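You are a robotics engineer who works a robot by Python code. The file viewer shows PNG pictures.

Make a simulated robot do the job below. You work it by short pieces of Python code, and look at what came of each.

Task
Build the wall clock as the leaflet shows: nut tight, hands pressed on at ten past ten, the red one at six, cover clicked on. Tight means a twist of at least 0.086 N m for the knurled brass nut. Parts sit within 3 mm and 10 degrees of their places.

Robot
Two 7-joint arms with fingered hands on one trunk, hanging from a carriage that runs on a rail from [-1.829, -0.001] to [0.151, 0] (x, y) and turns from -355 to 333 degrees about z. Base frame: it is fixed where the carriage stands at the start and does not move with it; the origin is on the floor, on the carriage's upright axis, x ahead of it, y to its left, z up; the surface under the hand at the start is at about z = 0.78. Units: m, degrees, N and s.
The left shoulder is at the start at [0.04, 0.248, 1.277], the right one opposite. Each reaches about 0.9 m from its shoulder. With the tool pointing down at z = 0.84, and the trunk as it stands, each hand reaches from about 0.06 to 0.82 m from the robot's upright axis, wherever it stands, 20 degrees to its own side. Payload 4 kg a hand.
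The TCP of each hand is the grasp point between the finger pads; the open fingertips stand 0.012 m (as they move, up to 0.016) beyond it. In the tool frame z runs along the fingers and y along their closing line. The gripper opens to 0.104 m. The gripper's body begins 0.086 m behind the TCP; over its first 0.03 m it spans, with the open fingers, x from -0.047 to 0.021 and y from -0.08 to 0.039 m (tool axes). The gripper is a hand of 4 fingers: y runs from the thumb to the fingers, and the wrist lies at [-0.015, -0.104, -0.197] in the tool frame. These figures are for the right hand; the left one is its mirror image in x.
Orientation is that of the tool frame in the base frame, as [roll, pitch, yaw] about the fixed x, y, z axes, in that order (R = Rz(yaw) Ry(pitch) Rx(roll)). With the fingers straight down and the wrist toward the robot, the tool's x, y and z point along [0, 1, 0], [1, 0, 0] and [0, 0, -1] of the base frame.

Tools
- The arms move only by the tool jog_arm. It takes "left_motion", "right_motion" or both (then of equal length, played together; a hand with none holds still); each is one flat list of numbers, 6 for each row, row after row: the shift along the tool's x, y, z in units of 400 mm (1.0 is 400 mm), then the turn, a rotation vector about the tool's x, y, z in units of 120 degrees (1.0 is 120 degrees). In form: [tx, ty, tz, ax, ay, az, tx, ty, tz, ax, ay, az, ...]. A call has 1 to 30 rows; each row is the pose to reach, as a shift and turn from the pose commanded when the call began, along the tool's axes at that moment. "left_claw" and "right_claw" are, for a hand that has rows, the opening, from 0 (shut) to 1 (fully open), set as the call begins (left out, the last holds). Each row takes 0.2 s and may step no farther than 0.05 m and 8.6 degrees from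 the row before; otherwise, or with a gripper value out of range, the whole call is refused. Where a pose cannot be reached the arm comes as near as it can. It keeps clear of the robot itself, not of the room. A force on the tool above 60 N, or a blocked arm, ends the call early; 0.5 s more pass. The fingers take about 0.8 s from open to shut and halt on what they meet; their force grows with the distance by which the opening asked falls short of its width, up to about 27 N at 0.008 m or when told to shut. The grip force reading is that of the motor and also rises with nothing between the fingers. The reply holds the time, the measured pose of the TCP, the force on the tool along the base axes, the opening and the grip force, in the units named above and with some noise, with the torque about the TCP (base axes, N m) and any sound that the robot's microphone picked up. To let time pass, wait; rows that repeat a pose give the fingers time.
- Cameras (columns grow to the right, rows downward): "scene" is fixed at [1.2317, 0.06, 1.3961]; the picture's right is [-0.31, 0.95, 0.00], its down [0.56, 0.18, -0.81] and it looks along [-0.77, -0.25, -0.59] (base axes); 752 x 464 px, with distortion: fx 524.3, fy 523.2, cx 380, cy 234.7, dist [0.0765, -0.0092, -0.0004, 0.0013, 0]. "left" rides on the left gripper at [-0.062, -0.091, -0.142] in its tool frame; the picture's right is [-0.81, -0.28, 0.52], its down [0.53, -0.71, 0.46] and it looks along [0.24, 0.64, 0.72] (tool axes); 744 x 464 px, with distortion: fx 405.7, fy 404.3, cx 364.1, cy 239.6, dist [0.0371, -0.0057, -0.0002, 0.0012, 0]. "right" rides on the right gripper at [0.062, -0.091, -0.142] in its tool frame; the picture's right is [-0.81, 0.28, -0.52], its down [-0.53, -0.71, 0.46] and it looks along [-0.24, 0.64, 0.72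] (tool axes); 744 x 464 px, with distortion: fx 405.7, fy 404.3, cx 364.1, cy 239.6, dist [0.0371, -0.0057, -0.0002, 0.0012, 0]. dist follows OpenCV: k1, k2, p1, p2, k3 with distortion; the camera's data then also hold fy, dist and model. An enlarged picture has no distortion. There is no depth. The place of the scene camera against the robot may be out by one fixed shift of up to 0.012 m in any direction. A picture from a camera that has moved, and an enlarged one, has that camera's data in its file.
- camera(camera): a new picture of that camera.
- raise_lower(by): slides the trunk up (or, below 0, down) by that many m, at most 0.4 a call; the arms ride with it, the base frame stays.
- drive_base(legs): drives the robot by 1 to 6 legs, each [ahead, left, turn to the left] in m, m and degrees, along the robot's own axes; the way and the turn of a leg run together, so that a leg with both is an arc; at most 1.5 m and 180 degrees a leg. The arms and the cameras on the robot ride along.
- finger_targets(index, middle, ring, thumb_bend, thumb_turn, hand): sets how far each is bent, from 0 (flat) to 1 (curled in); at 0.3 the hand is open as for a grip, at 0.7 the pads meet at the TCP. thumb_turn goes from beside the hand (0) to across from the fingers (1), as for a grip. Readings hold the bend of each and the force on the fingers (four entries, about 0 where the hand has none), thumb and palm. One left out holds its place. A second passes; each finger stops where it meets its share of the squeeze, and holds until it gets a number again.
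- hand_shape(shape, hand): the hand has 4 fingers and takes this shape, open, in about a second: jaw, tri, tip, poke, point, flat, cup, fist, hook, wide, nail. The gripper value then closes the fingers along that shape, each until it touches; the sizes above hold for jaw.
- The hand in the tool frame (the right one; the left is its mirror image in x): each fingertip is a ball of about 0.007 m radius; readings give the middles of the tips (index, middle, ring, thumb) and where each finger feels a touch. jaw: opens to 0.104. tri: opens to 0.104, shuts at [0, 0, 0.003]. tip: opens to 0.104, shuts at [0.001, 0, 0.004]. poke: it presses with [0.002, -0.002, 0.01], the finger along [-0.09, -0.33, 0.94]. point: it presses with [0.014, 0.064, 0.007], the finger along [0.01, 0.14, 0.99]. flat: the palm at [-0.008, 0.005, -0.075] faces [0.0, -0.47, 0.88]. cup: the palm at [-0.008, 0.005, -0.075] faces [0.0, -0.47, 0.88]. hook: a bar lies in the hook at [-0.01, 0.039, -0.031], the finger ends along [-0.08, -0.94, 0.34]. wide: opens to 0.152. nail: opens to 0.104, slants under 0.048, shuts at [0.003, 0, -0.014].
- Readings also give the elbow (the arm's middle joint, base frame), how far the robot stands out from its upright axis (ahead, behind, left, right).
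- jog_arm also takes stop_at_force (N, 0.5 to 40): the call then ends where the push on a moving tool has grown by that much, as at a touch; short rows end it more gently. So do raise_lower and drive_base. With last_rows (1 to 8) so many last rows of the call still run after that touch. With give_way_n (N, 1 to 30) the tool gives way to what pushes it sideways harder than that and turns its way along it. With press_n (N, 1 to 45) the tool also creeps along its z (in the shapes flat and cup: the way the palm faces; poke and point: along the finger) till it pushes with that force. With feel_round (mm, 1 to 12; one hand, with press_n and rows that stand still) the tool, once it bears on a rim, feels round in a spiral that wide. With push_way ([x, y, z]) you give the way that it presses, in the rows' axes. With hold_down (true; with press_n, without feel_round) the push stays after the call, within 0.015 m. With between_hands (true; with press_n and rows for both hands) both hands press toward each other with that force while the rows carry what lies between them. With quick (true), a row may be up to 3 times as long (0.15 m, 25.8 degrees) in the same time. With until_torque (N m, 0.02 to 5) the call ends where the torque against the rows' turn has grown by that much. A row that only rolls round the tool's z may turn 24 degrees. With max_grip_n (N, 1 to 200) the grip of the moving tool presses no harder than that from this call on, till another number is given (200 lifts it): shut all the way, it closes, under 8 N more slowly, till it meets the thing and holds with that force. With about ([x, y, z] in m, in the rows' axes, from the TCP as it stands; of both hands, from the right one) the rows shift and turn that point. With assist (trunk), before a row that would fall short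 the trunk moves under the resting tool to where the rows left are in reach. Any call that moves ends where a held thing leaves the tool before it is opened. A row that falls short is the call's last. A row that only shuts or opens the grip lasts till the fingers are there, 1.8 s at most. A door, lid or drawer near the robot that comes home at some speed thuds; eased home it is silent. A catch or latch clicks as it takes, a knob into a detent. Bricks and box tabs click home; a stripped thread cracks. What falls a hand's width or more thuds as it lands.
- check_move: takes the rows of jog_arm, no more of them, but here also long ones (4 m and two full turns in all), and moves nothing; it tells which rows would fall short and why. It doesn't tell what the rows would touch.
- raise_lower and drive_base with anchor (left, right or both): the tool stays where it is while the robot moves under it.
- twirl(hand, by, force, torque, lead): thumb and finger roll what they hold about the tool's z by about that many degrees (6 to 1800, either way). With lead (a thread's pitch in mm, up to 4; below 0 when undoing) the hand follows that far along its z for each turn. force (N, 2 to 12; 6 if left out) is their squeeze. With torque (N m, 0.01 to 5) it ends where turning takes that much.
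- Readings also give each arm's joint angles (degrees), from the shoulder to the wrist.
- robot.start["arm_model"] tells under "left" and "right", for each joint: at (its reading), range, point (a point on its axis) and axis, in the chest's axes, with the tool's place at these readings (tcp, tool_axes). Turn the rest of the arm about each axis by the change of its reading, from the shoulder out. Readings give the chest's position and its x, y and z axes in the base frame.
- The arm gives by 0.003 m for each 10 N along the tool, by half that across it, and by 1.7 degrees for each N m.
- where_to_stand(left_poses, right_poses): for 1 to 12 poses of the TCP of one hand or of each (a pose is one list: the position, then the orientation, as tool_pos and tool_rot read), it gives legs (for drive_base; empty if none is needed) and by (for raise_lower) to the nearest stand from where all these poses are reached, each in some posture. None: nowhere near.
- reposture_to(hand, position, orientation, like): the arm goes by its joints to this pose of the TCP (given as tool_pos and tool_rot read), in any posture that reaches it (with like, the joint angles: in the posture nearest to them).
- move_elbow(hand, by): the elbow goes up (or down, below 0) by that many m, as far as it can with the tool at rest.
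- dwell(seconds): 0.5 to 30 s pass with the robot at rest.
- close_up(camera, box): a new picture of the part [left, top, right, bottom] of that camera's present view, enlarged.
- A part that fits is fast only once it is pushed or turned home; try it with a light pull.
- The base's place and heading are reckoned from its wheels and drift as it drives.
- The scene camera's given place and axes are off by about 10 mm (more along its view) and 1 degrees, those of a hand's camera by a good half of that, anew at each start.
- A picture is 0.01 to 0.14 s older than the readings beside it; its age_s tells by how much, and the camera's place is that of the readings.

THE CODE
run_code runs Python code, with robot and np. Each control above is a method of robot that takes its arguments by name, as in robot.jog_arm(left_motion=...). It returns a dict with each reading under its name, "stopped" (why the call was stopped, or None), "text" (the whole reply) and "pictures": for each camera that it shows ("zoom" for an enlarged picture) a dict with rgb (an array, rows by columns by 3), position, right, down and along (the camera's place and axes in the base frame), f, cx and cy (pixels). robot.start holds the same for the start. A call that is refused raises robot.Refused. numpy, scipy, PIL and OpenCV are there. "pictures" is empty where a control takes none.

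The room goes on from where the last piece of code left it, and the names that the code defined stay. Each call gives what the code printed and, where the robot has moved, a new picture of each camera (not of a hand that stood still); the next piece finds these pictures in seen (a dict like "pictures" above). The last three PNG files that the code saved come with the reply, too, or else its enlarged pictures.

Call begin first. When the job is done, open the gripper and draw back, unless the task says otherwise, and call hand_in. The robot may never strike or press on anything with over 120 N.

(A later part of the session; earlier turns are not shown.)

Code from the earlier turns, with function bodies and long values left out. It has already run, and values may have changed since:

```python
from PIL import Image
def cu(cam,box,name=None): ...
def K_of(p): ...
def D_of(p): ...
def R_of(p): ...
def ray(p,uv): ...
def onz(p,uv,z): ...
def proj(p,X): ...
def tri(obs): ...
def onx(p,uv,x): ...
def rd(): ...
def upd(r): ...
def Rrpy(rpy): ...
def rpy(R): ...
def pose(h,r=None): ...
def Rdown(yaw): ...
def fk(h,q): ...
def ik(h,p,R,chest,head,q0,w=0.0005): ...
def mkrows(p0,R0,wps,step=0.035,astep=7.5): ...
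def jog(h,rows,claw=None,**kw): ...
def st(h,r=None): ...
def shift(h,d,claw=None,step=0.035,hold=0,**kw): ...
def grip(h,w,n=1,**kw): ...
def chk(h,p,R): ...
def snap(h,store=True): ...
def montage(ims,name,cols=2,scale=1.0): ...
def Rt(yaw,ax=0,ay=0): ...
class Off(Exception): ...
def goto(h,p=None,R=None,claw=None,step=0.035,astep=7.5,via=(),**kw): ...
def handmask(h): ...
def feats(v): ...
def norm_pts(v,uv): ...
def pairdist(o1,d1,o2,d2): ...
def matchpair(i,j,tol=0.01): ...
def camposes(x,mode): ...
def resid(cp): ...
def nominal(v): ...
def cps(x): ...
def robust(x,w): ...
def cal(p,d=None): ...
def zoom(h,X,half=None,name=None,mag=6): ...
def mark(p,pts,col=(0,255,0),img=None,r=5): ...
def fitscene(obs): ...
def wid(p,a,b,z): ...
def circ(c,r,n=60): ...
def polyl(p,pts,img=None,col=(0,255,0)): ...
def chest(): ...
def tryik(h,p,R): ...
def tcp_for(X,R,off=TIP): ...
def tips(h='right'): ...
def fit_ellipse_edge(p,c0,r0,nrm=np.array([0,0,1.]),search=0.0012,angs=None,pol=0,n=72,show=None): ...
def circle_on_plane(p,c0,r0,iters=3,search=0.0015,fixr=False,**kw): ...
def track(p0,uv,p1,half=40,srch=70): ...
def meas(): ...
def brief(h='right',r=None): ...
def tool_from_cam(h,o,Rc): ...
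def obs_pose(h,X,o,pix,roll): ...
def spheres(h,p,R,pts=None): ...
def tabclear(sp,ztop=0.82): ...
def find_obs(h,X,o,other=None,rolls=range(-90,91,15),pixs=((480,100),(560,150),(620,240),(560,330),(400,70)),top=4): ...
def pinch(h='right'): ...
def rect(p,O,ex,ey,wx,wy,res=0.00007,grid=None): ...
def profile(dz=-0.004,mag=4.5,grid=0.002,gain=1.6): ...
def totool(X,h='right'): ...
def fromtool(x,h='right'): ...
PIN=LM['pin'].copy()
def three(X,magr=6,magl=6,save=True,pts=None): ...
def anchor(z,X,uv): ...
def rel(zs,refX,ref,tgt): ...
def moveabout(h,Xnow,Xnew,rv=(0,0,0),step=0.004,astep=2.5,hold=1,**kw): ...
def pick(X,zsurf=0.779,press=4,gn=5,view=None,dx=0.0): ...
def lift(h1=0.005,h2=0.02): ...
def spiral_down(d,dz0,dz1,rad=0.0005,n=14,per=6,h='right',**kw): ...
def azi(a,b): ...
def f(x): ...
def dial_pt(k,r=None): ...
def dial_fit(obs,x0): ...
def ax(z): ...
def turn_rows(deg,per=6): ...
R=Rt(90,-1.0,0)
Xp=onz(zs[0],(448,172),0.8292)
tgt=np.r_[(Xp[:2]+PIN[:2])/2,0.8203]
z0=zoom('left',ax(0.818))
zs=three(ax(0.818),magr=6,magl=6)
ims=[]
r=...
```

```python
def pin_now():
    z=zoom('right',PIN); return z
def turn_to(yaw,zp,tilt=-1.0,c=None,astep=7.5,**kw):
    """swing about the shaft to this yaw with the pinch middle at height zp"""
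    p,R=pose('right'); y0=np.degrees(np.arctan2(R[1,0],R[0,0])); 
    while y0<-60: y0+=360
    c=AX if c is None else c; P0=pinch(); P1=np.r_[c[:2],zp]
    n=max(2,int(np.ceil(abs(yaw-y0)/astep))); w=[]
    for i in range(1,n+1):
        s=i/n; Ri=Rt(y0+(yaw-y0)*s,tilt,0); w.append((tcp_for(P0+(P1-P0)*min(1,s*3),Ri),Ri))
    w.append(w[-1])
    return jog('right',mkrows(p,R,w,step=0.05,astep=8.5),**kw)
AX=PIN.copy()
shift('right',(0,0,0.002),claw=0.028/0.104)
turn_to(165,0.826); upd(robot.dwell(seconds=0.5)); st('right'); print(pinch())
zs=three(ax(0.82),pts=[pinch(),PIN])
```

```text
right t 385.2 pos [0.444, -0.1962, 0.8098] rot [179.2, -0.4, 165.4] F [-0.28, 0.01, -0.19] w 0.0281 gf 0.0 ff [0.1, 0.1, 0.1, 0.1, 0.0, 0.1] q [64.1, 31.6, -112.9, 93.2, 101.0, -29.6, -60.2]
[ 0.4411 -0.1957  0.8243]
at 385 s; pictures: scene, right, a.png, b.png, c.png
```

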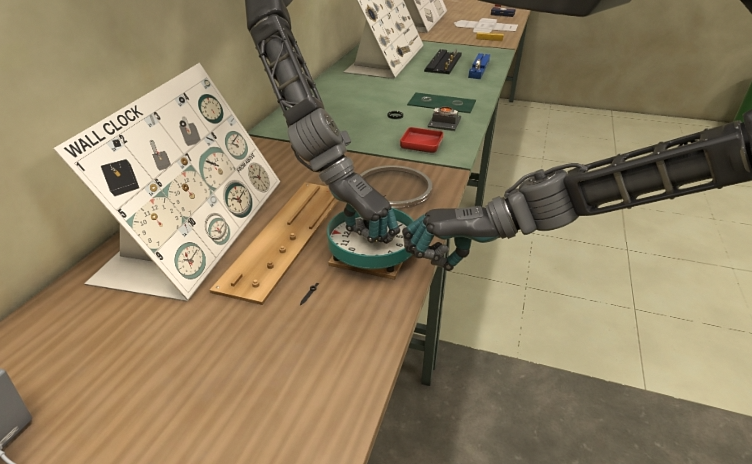

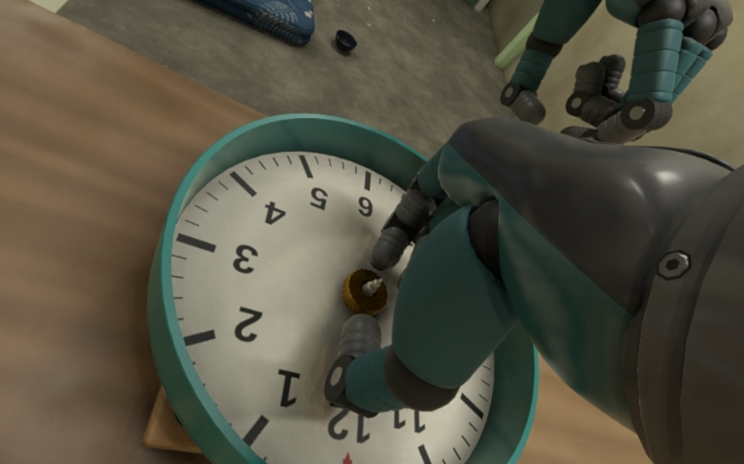

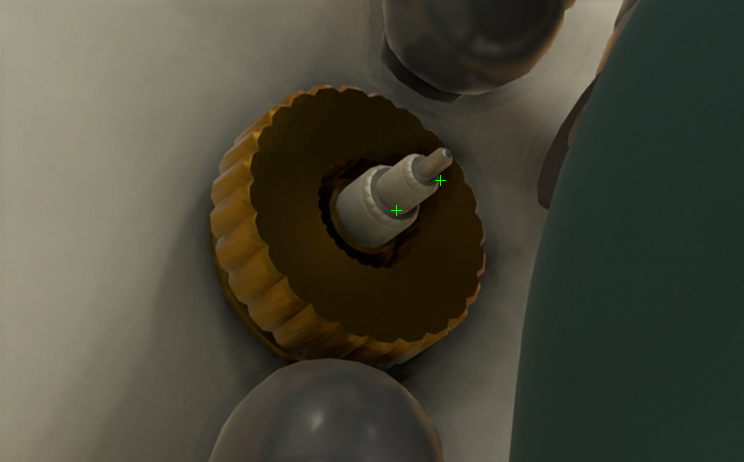

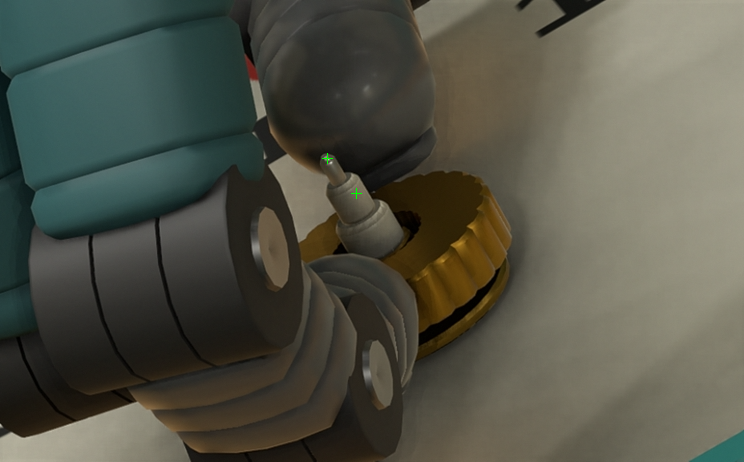

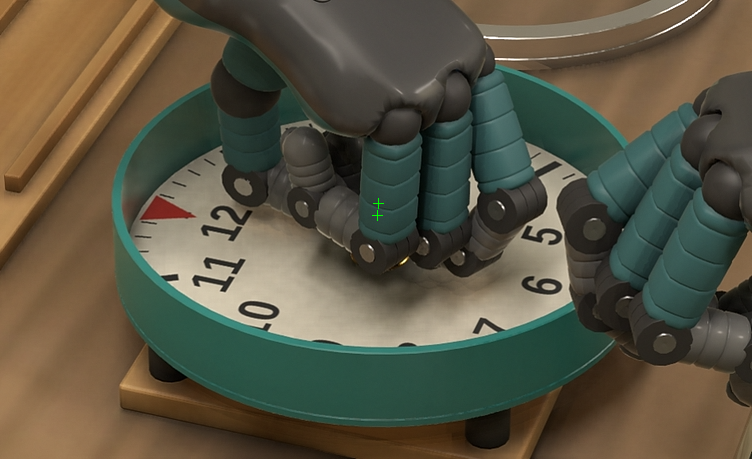

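```python
Xp=onz(zs[0],(444,156),0.8292); print(Xp)
def stroke(deg,gn=8,tq=0.06,per=6,zp=0.8208,c=None):
    c=AX if c is None else c
    r=shift('right',np.r_[c[:2],zp]-pinch(),step=0.002,hold=1); 
    r=grip('right',0,3,max_grip_n=gn); brief(); 
    t0=np.array(rd()['right_ft_torque'])
    ab=totool(np.r_[c[:2],0.818]); ab[:2]=(ab[:2]+np.array([0.003,-0.001]))/2
    r=jog('right',turn_rows(deg,per),about=[float(v) for v in ab],until_torque=tq); brief(); print('torque',t0,rd()['right_ft_torque'])
    return r
r=stroke(120,c=(Xp+PIN)/2)
zs=three(ax(0.818))
```

```text
[ 0.442  -0.1931  0.8292]
t 387.5 tool_pos:[0.4458, -0.1945, 0.8073] | tool_rot:[179.2, -0.3, 165.4] | contact_force:[0.7, -0.7, 1.3] | mean force:[0.43, -0.07, 0.4] | grip_width:0.0138 | finger_force:7.6 | finger forces:[7.7, 0.1, 0.1, 0.0, 8.7, 0.0] | touch:[[0.0045, 0.0087, -0.0127], None, None, [0.0037, -0.0109, -0.014]] | tips [0.003, 0.0144, -0.013] [0.0019, -0.0157, -0.0146]
t 392.0 tool_pos:[0.439, -0.1998, 0.8072] | tool_rot:[178.9, -0.3, 45.4] | contact_force:[-2.9, -0.8, 1.1] | grip_width:0.0133 | finger_force:7.3 | finger forces:[7.7, 0.1, 0.1, 0.0, 12.1, 0.1] | touch:[[0.0039, 0.0088, -0.013], None, None, [0.0046, -0.0108, -0.0132]] | tips [0.0029, 0.0134, -0.013] [0.0019, -0.0157, -0.0146]
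torque [-0.03  0.05  0.  ] [-0.02, -0.06, 0.03]
at 392 s; pictures: scene, right, a.png, b.png, c.png
```

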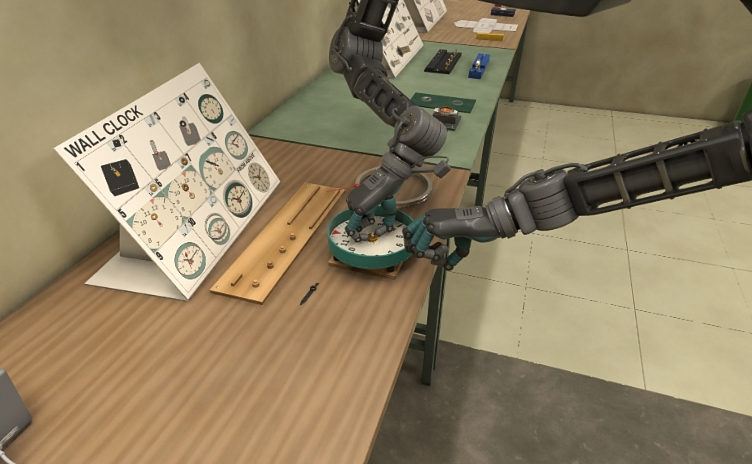

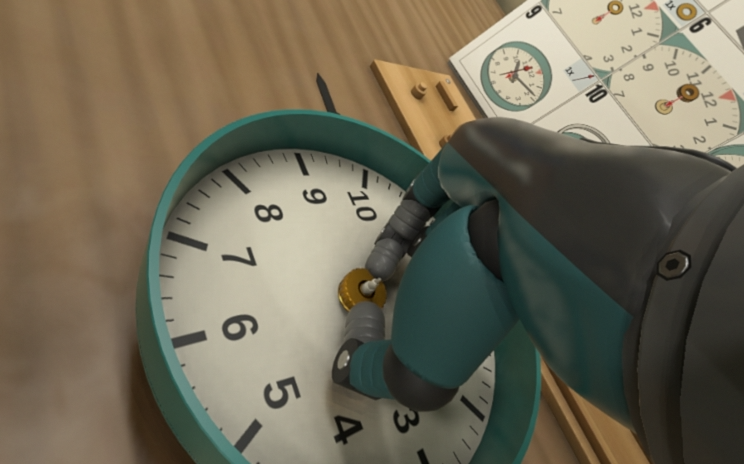

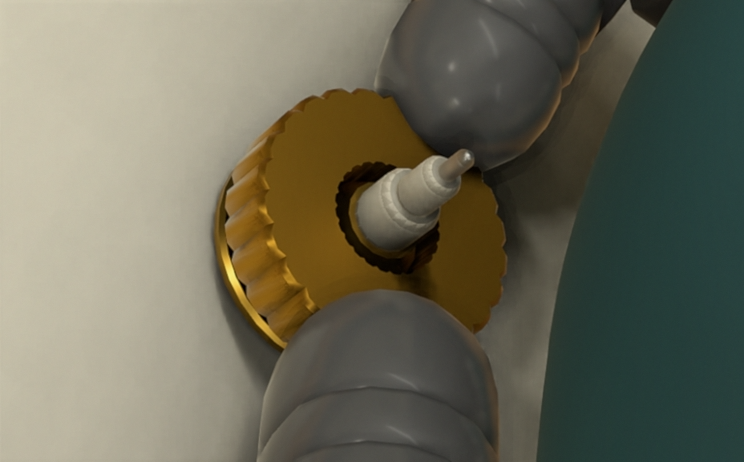

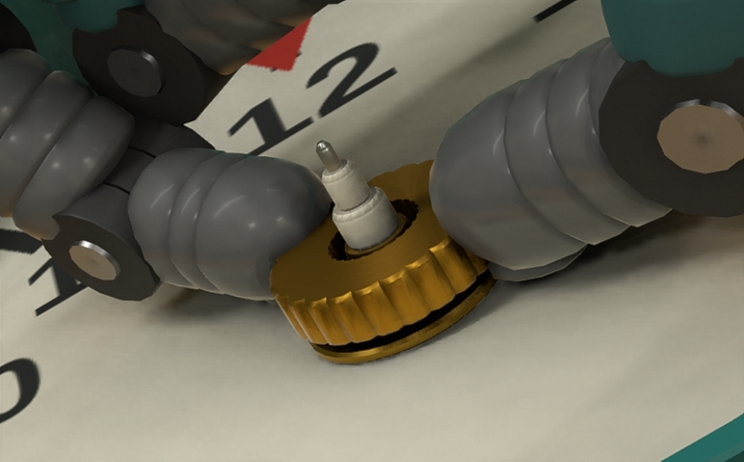

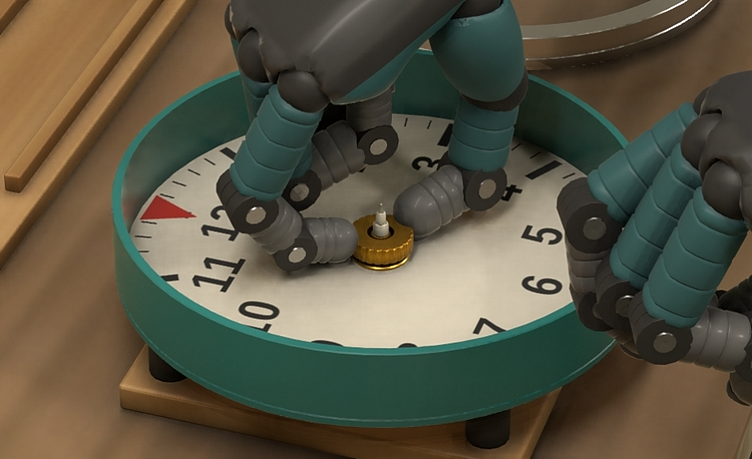

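```python
ims=[]
AX=np.array([0.4419,-0.1948,0.829])
def restart(yaw=165):
    grip('right',0.028,3); turn_to(yaw,0.824)
for i in range(3):
    restart(); r=stroke(120,tq=0.06)
    ims.append(zoom('left',ax(0.818))['rgb'])
    if r['stopped']: break
montage(ims,'b.png'); zoom('scene',ax(0.818),name='c.png')
```

```text
t 399.6 tool_pos:[0.4461, -0.1964, 0.8079] | tool_rot:[179.0, 0.0, 164.9] | contact_force:[-0.4, -0.8, 2.6] | mean force:[0.17, 0.15, 0.68] | grip_width:0.0141 | finger_force:7.9 | finger forces:[8.7, 0.1, 0.0, 0.0, 9.5, 0.0] | touch:[[0.0049, 0.009, -0.0099], None, None, [0.005, -0.0107, -0.01]] | tips [0.0034, 0.0144, -0.0133] [0.0027, -0.0161, -0.015]
t 404.0 tool_pos:[0.4392, -0.1993, 0.8081] | tool_rot:[178.9, -0.1, 44.8] | contact_force:[-4.4, -1.4, 3.9] | grip_width:0.0136 | finger_force:8.2 | finger forces:[8.8, 0.0, 0.1, 0.1, 11.2, 0.0] | touch:[[0.0035, 0.0091, -0.0103], None, None, [0.0043, -0.0114, -0.0106]] | tips [0.0034, 0.0144, -0.0133] [0.0017, -0.0161, -0.0156]
torque [ 0.    0.   -0.04] [0.03, -0.08, 0.01]
t 412.4 tool_pos:[0.4461, -0.1954, 0.8088] | tool_rot:[179.3, -0.3, 165.2] | contact_force:[-1.4, -1.3, 2.6] | mean force:[0.2, 0.04, 0.86] | grip_width:0.0142 | finger_force:8.6 | finger forces:[8.3, 0.0, 0.0, 0.0, 9.4, 0.1] | touch:[[0.0041, 0.0091, -0.009], None, None, [0.0028, -0.0114, -0.0103]] | tips [0.0031, 0.0149, -0.0136] [0.0016, -0.0163, -0.0147]
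t 416.8 tool_pos:[0.4384, -0.1976, 0.8087] | tool_rot:[179.1, -1.0, 45.0] | contact_force:[-3.2, 1.2, 4.5] | grip_width:0.0141 | finger_force:7.7 | finger forces:[8.5, 0.1, 0.1, 0.0, 12.3, 0.0] | touch:[[0.0018, 0.0092, -0.0087], None, None, [0.0029, -0.0116, -0.0099]] | tips [0.0031, 0.0149, -0.0136] [0.0016, -0.0163, -0.0147]
torque [0.01 0.02 0.  ] [0.02, -0.01, 0.02]
t 425.4 tool_pos:[0.4456, -0.194, 0.8057] | tool_rot:[179.6, -0.5, 165.2] | contact_force:[0.3, -1.6, 2.2] | mean force:[-0.21, -0.41, 0.68] | grip_width:0.0138 | finger_force:8.3 | finger forces:[8.1, 0.1, 0.0, 0.1, 9.7, 0.0] | touch:[[0.0034, 0.0096, -0.0132], None, None, [0.0024, -0.0119, -0.0132]] | tips [0.0034, 0.0133, -0.0129] [0.0033, -0.0175, -0.0151]
t 430.0 tool_pos:[0.4401, -0.197, 0.8072] | tool_rot:[179.6, -0.9, 45.2] | contact_force:[-0.5, 0.2, 3.2] | grip_width:0.0092 | finger_force:5.2 | finger forces:[10.4, 0.0, 0.1, 0.1, 7.6, 0.0] | touch:[[0.002, 0.0093, -0.011], None, None, [0.0025, -0.0111, -0.012]] | tips [0.0037, 0.0113, -0.0127] [0.0032, -0.0138, -0.0143]
torque [0.   0.   0.01] [0.05, -0.01, -0.01]
at 430 s; pictures: scene, right, b.png, c.png
```

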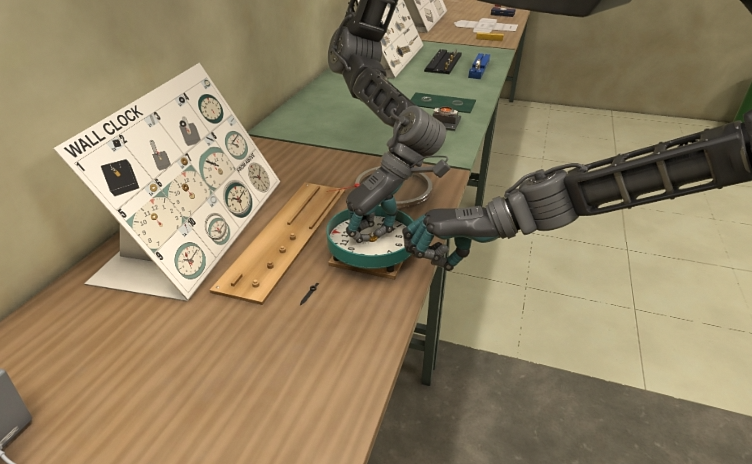

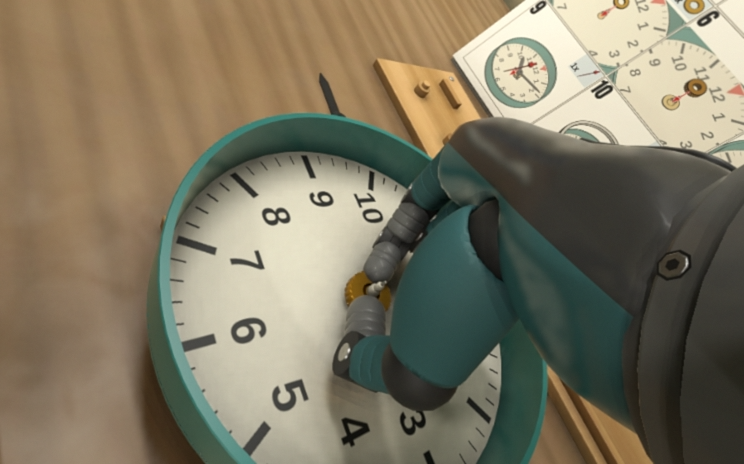

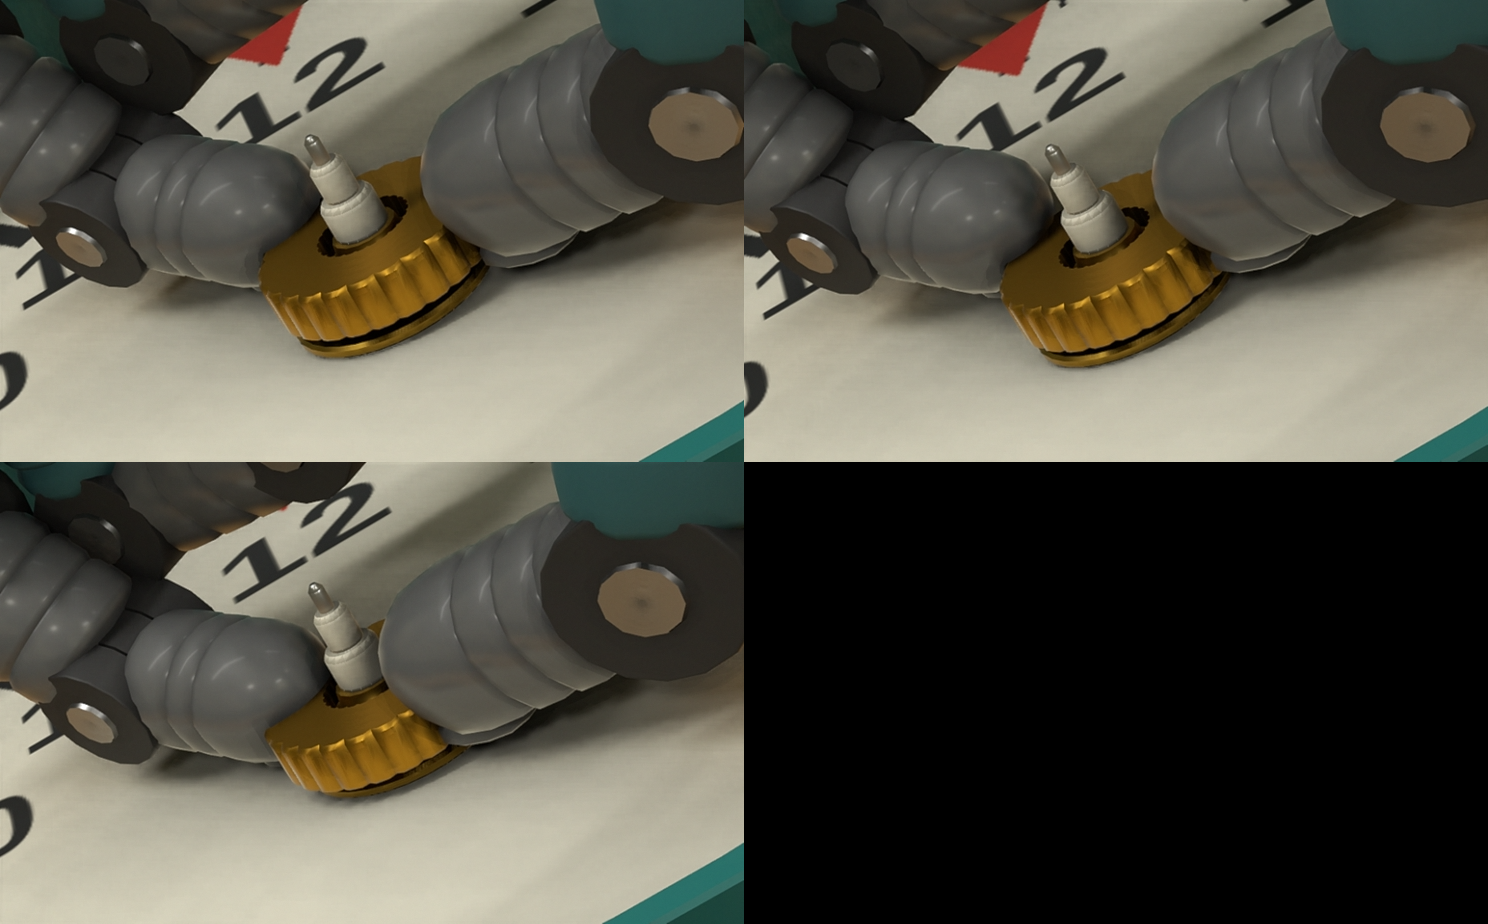

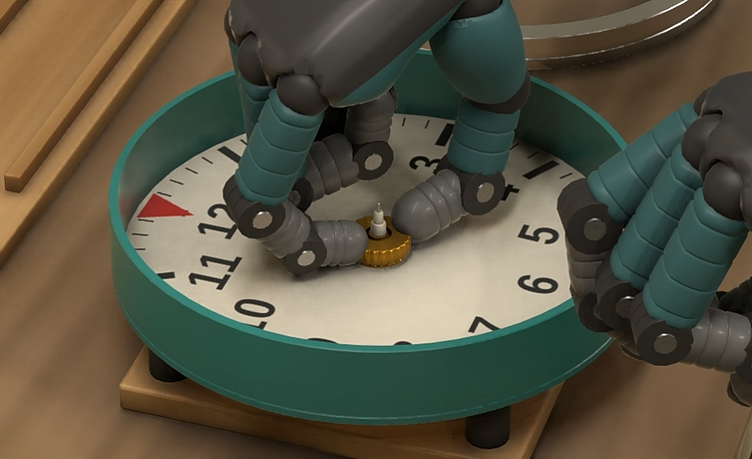

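```python
zs0=three(ax(0.818),save=False)
grip('right',0.028,4); upd(robot.dwell(seconds=0.5)); brief()
zs=three(ax(0.818),save=False)
montage([zs0[0]['rgb'],zs[0]['rgb'],zs0[1]['rgb'],zs[1]['rgb'],zs0[2]['rgb'],zs[2]['rgb']],'a.png')
```

```text
t 432.1 tool_pos:[0.4414, -0.1981, 0.8077] | tool_rot:[179.8, -0.7, 45.2] | contact_force:[0.4, -0.2, -0.9] | mean force:[0.28, -0.49, 0.17] | grip_width:0.0285 | finger_force:0.1 | finger forces:[0.0, 0.0, 0.0, 0.1, 0.0, 0.1] | tips [0.0018, 0.0213, -0.0144] [0.0016, -0.022, -0.0152]
at 432 s; pictures: scene, right, a.png
```

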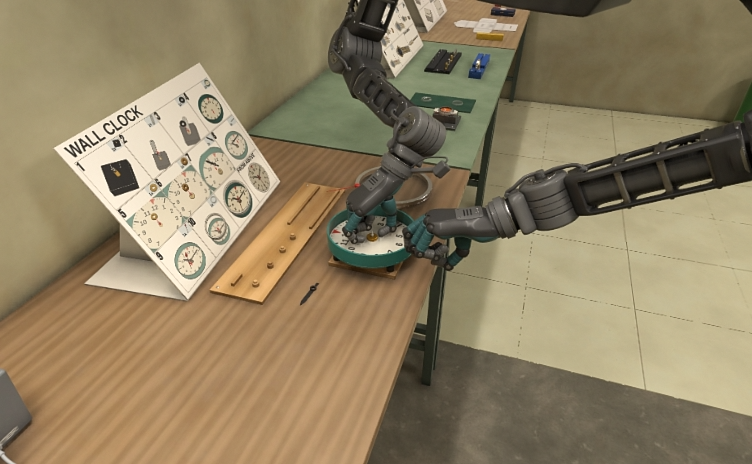

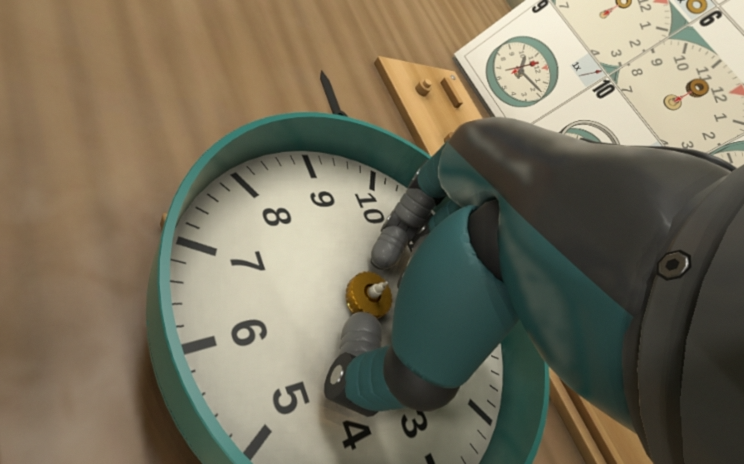

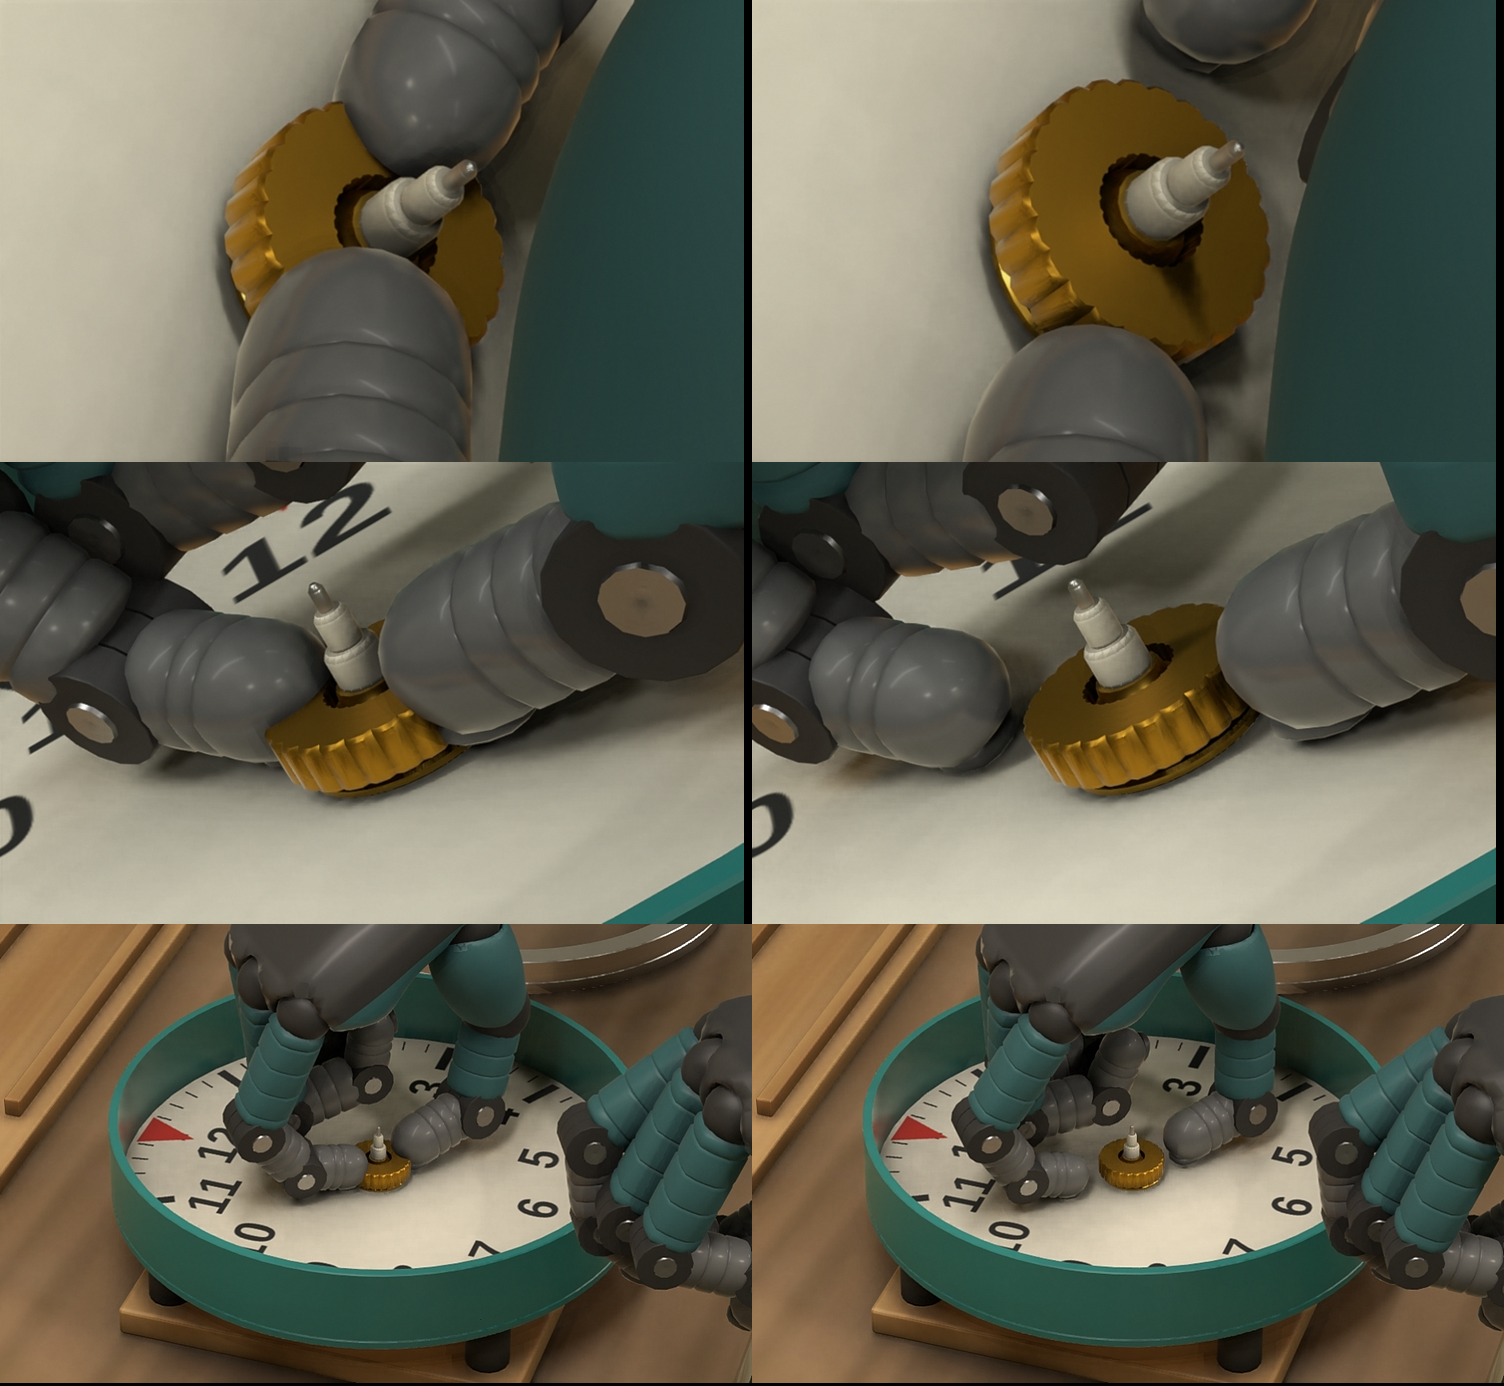

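```python
Xn=rel(zs[:2],PIN,[(485,149),(323,121)],[(400,210),(376,214)])
print(tri([(zs[0],(485,149)),(zs[1],(323,121))]))
turn_to(90,0.834); upd(robot.dwell(seconds=0.5))
z=zoom('left',ax(0.815))
O=np.r_[PIN[:2],0.817]; d=O-z['position']; d[2]=0; d/=np.linalg.norm(d); exx=np.cross(d,[0,0,1.])
im=rect(z,O-d*0.009,exx,[0,0,1],0.014,0.010,res=0.00004,grid=0.001); Image.fromarray(im).save('a.png')
```

```text
rel mm [  0.12  -0.31 -11.72] res [0.04 0.04]
(array([ 0.4415, -0.1971,  0.8304]), [0.000980278366315423, 0.0009802783663154827])
at 434 s; pictures: scene, right, a.png
```

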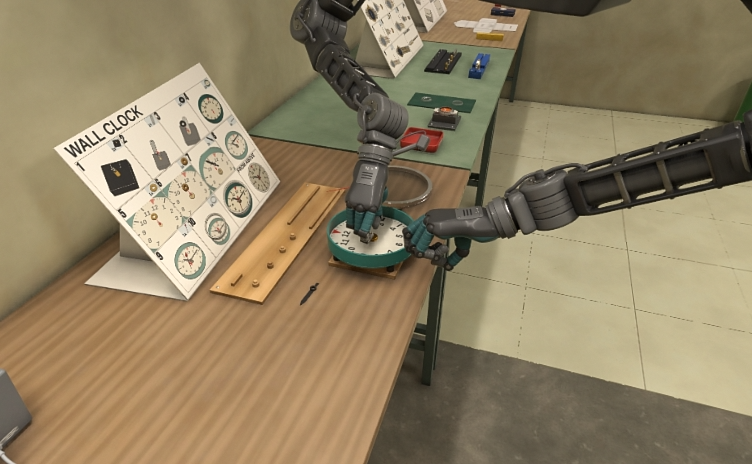

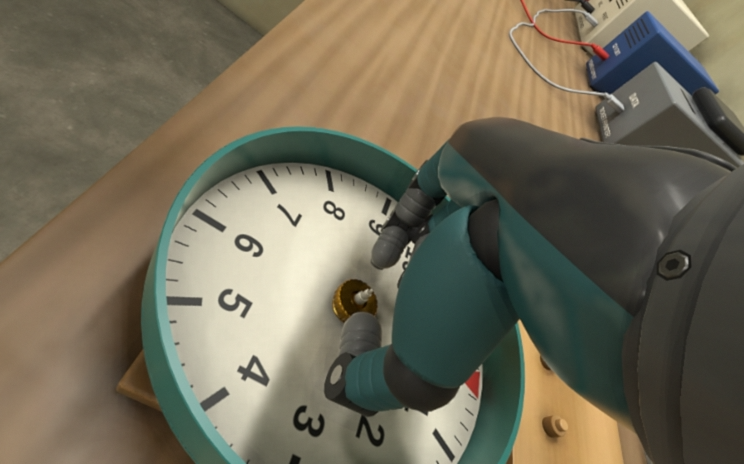

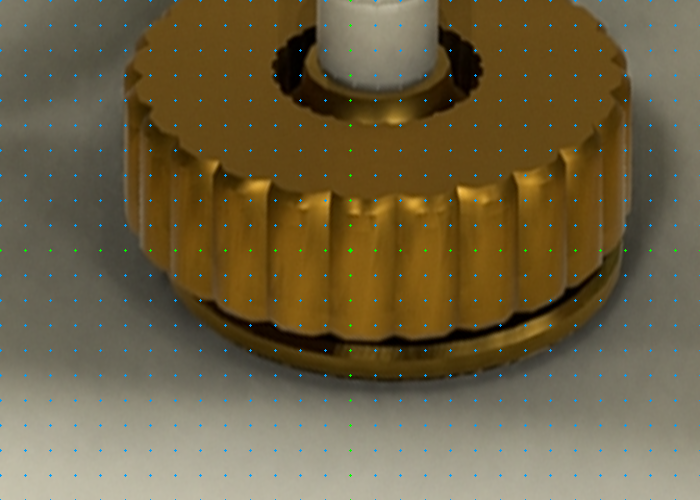

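```python
def meas_tq(n=8):
    T=[];F=[]
    for i in range(n):
        r=upd(robot.dwell(seconds=0.5)); T.append(r['right_ft_torque']); F.append(r['right_mean force'])
    T=np.array(T);F=np.mean(F,0); p=pose('right')[0]
    tz=T[:,2].mean()-np.cross(np.r_[AX[:2],0.816]-p,F)[2]
    return tz,T[:,2].std(),F
turn_to(150,0.826)
print(meas_tq(16))
z=zoom('right',PIN,name='a.png'); print(proj(z,PIN),pinch())
```

```text
(np.float64(0.009345750000000002), np.float64(0.0167588595972399), array([ 0.0737, -0.0062,  0.0344]))
[370.6298 229.9024] [ 0.4427 -0.1935  0.8278]
at 445 s; pictures: scene, right, a.png
```

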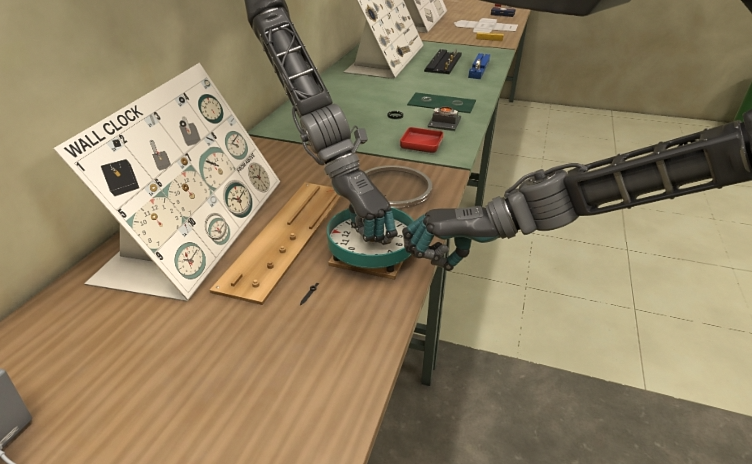

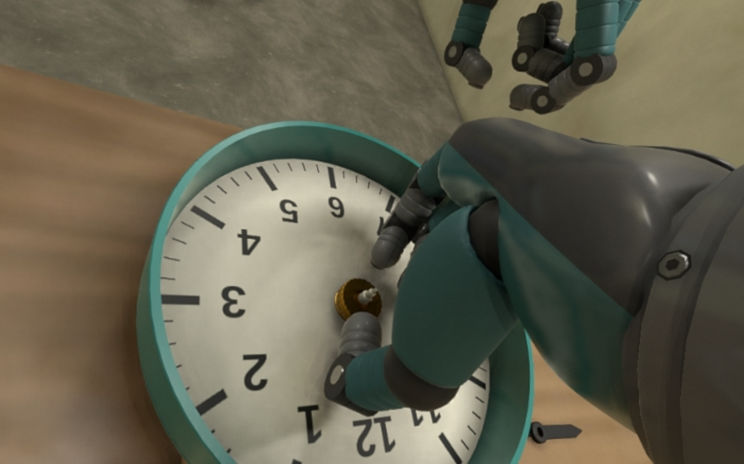

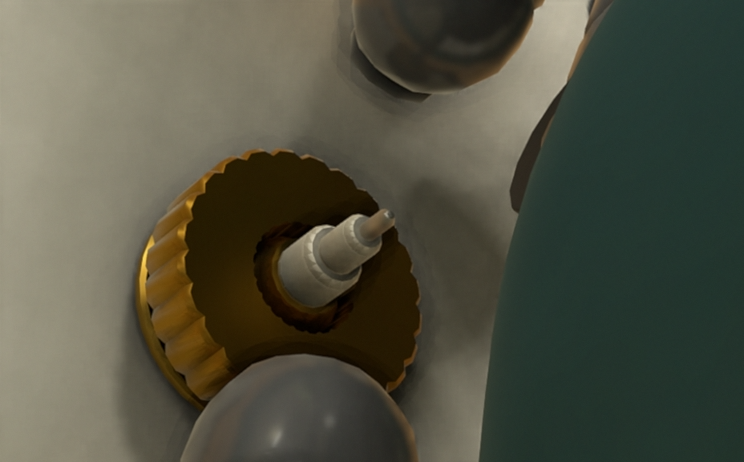

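```python
def regrip(gn=12,back=0.0004):
    r=shift('right',np.r_[AX[:2],0.822]-pinch(),step=0.002,hold=1)
    r=jog('right',[np.zeros(6)]*5,press_n=1.2); print('touch',pinch(),rd()['right_contact_force'],rd()['right_finger forces'])
    r=shift('right',(0,0,back+0.0006),claw=0,max_grip_n=gn,hold=3); brief()
def step_turn(deg,tq=0.12,n=6):
    ab=totool(np.r_[AX[:2],0.816]); ab[:2]=(ab[:2]+np.array([0.003,-0.001]))/2
    r=jog('right',turn_rows(deg,3),about=[float(v) for v in ab],until_torque=tq)
    t1=r['right_ft_torque'][2]
    tz,sd,F=meas_tq(n); q=rd()
    print('yaw',q['right_tool_rot'][2],'tz %.3f (first %.2f)'%(tz,t1),'F',np.round(F,1),'w',q['right_grip_width'],'gf',q['right_finger_force'],q['right_finger forces'],q['right_fingertips'][0],q['right_fingertips'][3],q.get('right_touch'))
    return tz,r
regrip()
ims=[]
for i in range(4):
    tz,r=step_turn(24)
    ims.append(zoom('right',ax(0.817))['rgb'])
    if tz>0.06 or r['stopped']: break
montage(ims,'a.png'); zoom('left',ax(0.817),name='b.png')
```

```text
touch [ 0.4417 -0.1941  0.8187] [0.3, 0.0, 1.0] [0.1, 0.0, 0.1, 0.0, 0.7, 0.0]
t 448.5 tool_pos:[0.4446, -0.1961, 0.8056] | tool_rot:[178.8, -0.1, 150.0] | contact_force:[-0.3, -0.5, 1.1] | mean force:[0.1, -0.41, 0.17] | grip_width:0.0155 | finger_force:5.1 | finger forces:[9.0, 0.1, 0.0, 0.0, 10.3, 0.0] | touch:[[0.0031, 0.009, -0.0124], None, None, [0.0041, -0.0116, -0.0144]] | tips [0.0025, 0.0135, -0.0143] [0.002, -0.0169, -0.0148]
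yaw 125.9 tz 0.018 (first -0.02) F [ 0.9 -2.7  0.1] w 0.0143 gf 11.8 [11.8, 0.0, 0.1, 0.1, 11.6, 0.1] [0.0045, 0.0142, -0.0138] [0.0013, -0.0156, -0.0151] [[0.0039, 0.0094, -0.0131], None, None, [0.0038, -0.0113, -0.0139]]
yaw 102.2 tz 0.014 (first 0.06) F [-0.8 -2.1  2.8] w 0.0093 gf 5.4 [9.3, 0.0, 0.0, 0.0, 7.4, 0.0] [0.0028, 0.0115, -0.014] [0.0017, -0.0128, -0.0157] [[0.0019, 0.0078, -0.0117], None, None, [0.0032, -0.0097, -0.0126]]
yaw 77.9 tz 0.030 (first 0.03) F [-0.5 -3.2  2.4] w 0.0092 gf 5.1 [10.8, 0.1, 0.0, 0.0, 8.2, 0.1] [0.0035, 0.0109, -0.0128] [0.0027, -0.0128, -0.0158] [[0.0015, 0.008, -0.0112], None, None, [0.0042, -0.0096, -0.0121]]
yaw 53.9 tz 0.000 (first 0.02) F [-1.2 -2.4  2.5] w 0.0092 gf 4.8 [10.7, 0.0, 0.0, 0.1, 6.4, 0.0] [0.0035, 0.0109, -0.0128] [0.0027, -0.0128, -0.0158] [[0.0025, 0.0091, -0.0099], None, None, [0.0034, -0.0106, -0.0121]]
at 468 s; pictures: scene, right, a.png, b.png
```

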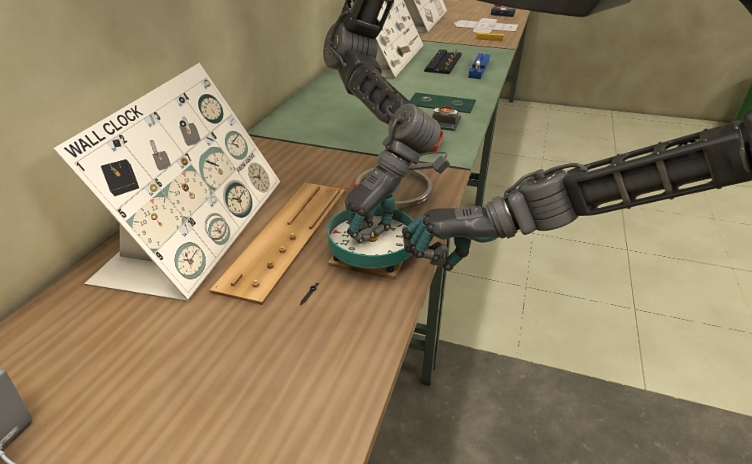

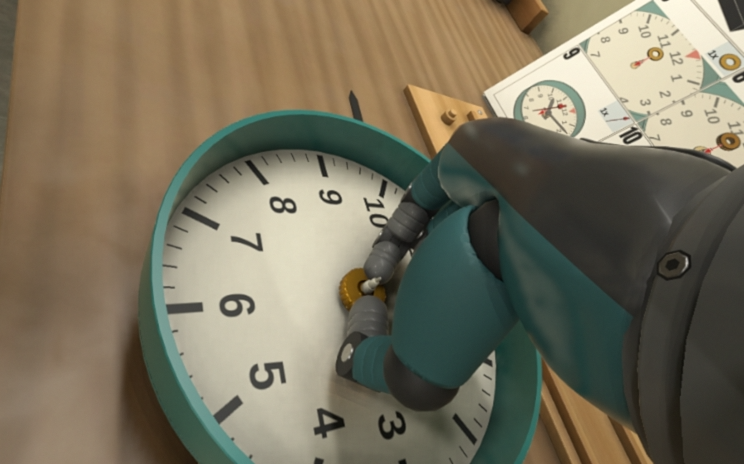

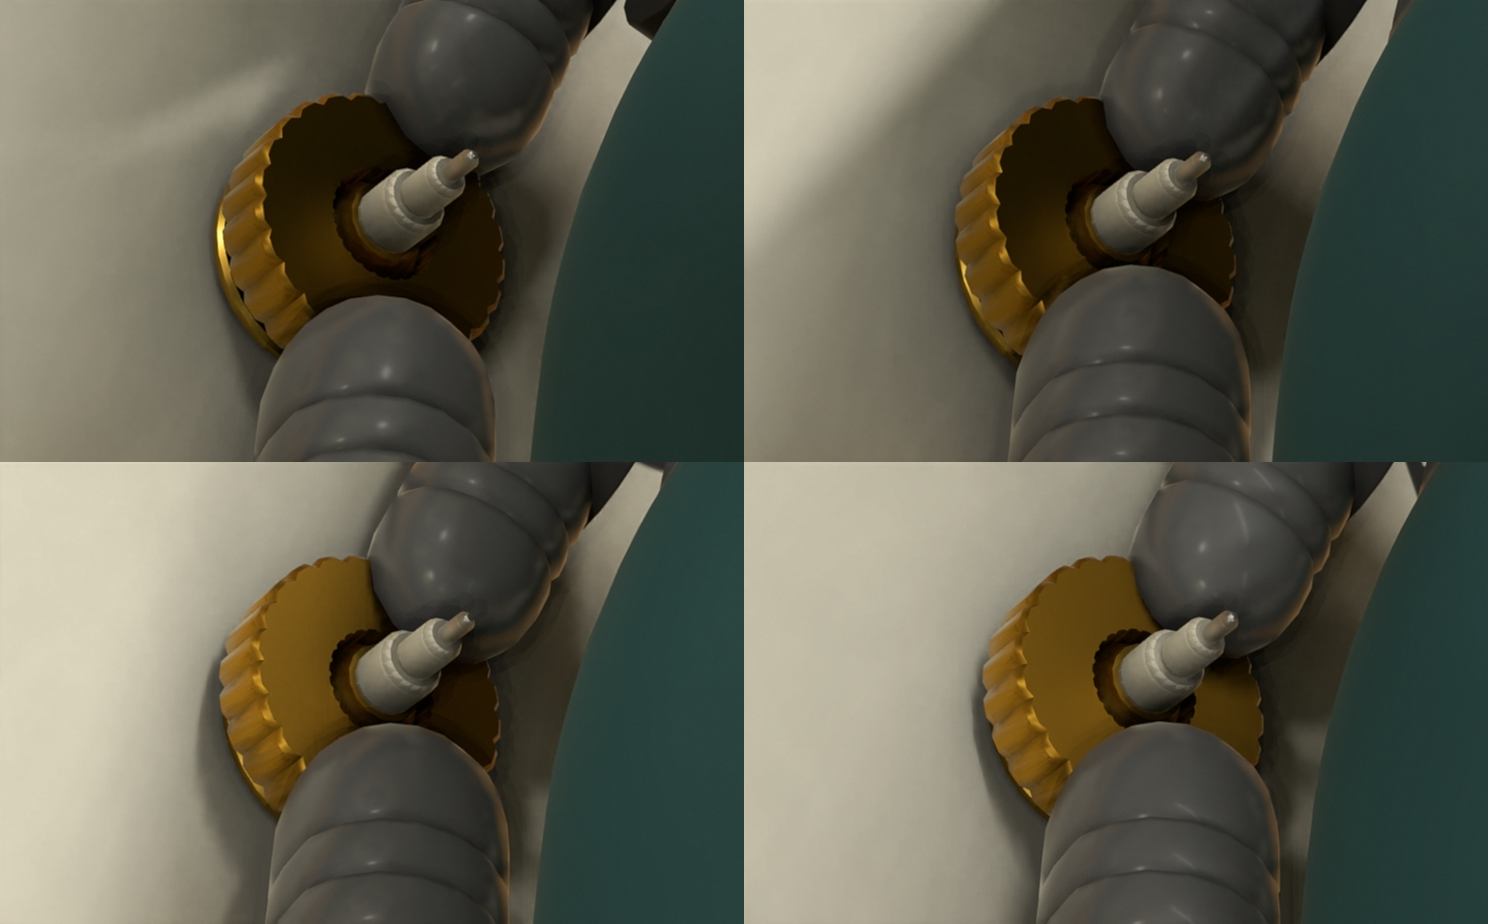

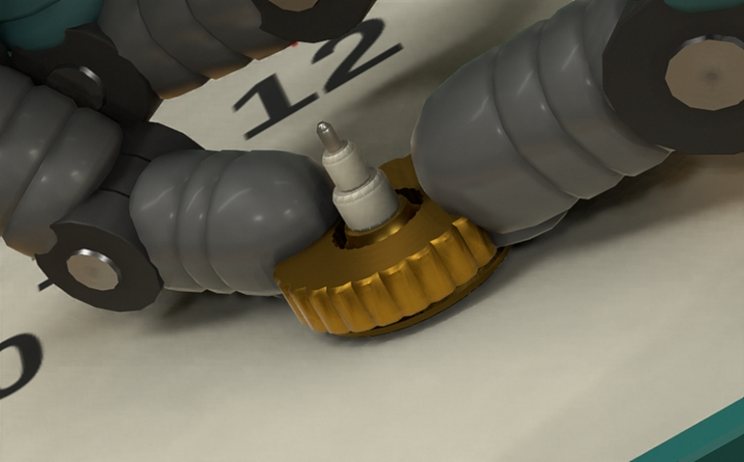

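```python
restart(150); regrip(gn=8)
ims=[]
for i in range(5):
    tz,r=step_turn(20,n=5)
    ims.append(zoom('right',ax(0.817))['rgb'])
    if tz>0.06 or r['stopped']: break
montage(ims,'a.png',cols=3,scale=0.66); zoom('left',ax(0.817),name='b.png')
```

```text
touch [ 0.4414 -0.1943  0.8211] [-0.4, 0.6, 0.2] [0.0, 0.0, 0.0, 0.0, 1.0, 0.0]
t 476.1 tool_pos:[0.4451, -0.1962, 0.8061] | tool_rot:[179.0, -0.2, 149.9] | contact_force:[0.1, -1.1, 0.9] | mean force:[0.07, -0.14, 0.37] | grip_width:0.0173 | finger_force:7.8 | finger forces:[6.2, 0.1, 0.1, 0.0, 7.2, 0.1] | touch:[[0.0039, 0.0101, -0.0108], None, None, [0.0038, -0.0104, -0.011]] | tips [0.0035, 0.0155, -0.014] [0.0025, -0.0158, -0.0163]
yaw 129.9 tz 0.014 (first 0.06) F [-0.6 -0.2  2.6] w 0.0156 gf 7.3 [7.9, 0.1, 0.1, 0.0, 8.3, 0.0] [0.0035, 0.0155, -0.014] [0.0032, -0.0159, -0.015] [[0.0052, 0.0096, -0.0108], None, None, [0.0038, -0.0111, -0.0107]]
yaw 109.8 tz 0.009 (first 0.01) F [-0.7  0.   3.1] w 0.0151 gf 7.9 [6.9, 0.1, 0.0, 0.0, 8.2, 0.1] [0.003, 0.0142, -0.014] [0.0028, -0.0158, -0.0147] [[0.0048, 0.0104, -0.01], None, None, [0.0047, -0.0112, -0.0108]]
yaw 89.9 tz 0.016 (first 0.03) F [-0.3 -1.   2.7] w 0.0148 gf 8.3 [6.8, 0.0, 0.0, 0.1, 7.9, 0.0] [0.003, 0.0142, -0.014] [0.0028, -0.0158, -0.0147] [[0.0051, 0.0097, -0.0091], None, None, [0.0042, -0.0113, -0.0118]]
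yaw 69.6 tz 0.001 (first 0.00) F [-0.3 -0.8  2.6] w 0.0148 gf 8.5 [7.5, 0.1, 0.0, 0.1, 8.0, 0.0] [0.003, 0.0142, -0.014] [0.0017, -0.0157, -0.0149] [[0.0043, 0.0099, -0.0085], None, None, [0.0037, -0.0112, -0.0104]]
yaw 50.1 tz 0.014 (first 0.01) F [-1.  -0.5  3.4] w 0.0149 gf 8.2 [8.6, 0.1, 0.0, 0.1, 9.8, 0.0] [0.003, 0.0142, -0.014] [0.0033, -0.0162, -0.0149] [[0.0046, 0.0101, -0.0084], None, None, [0.0048, -0.0103, -0.0104]]
at 498 s; pictures: scene, right, a.png, b.png
```

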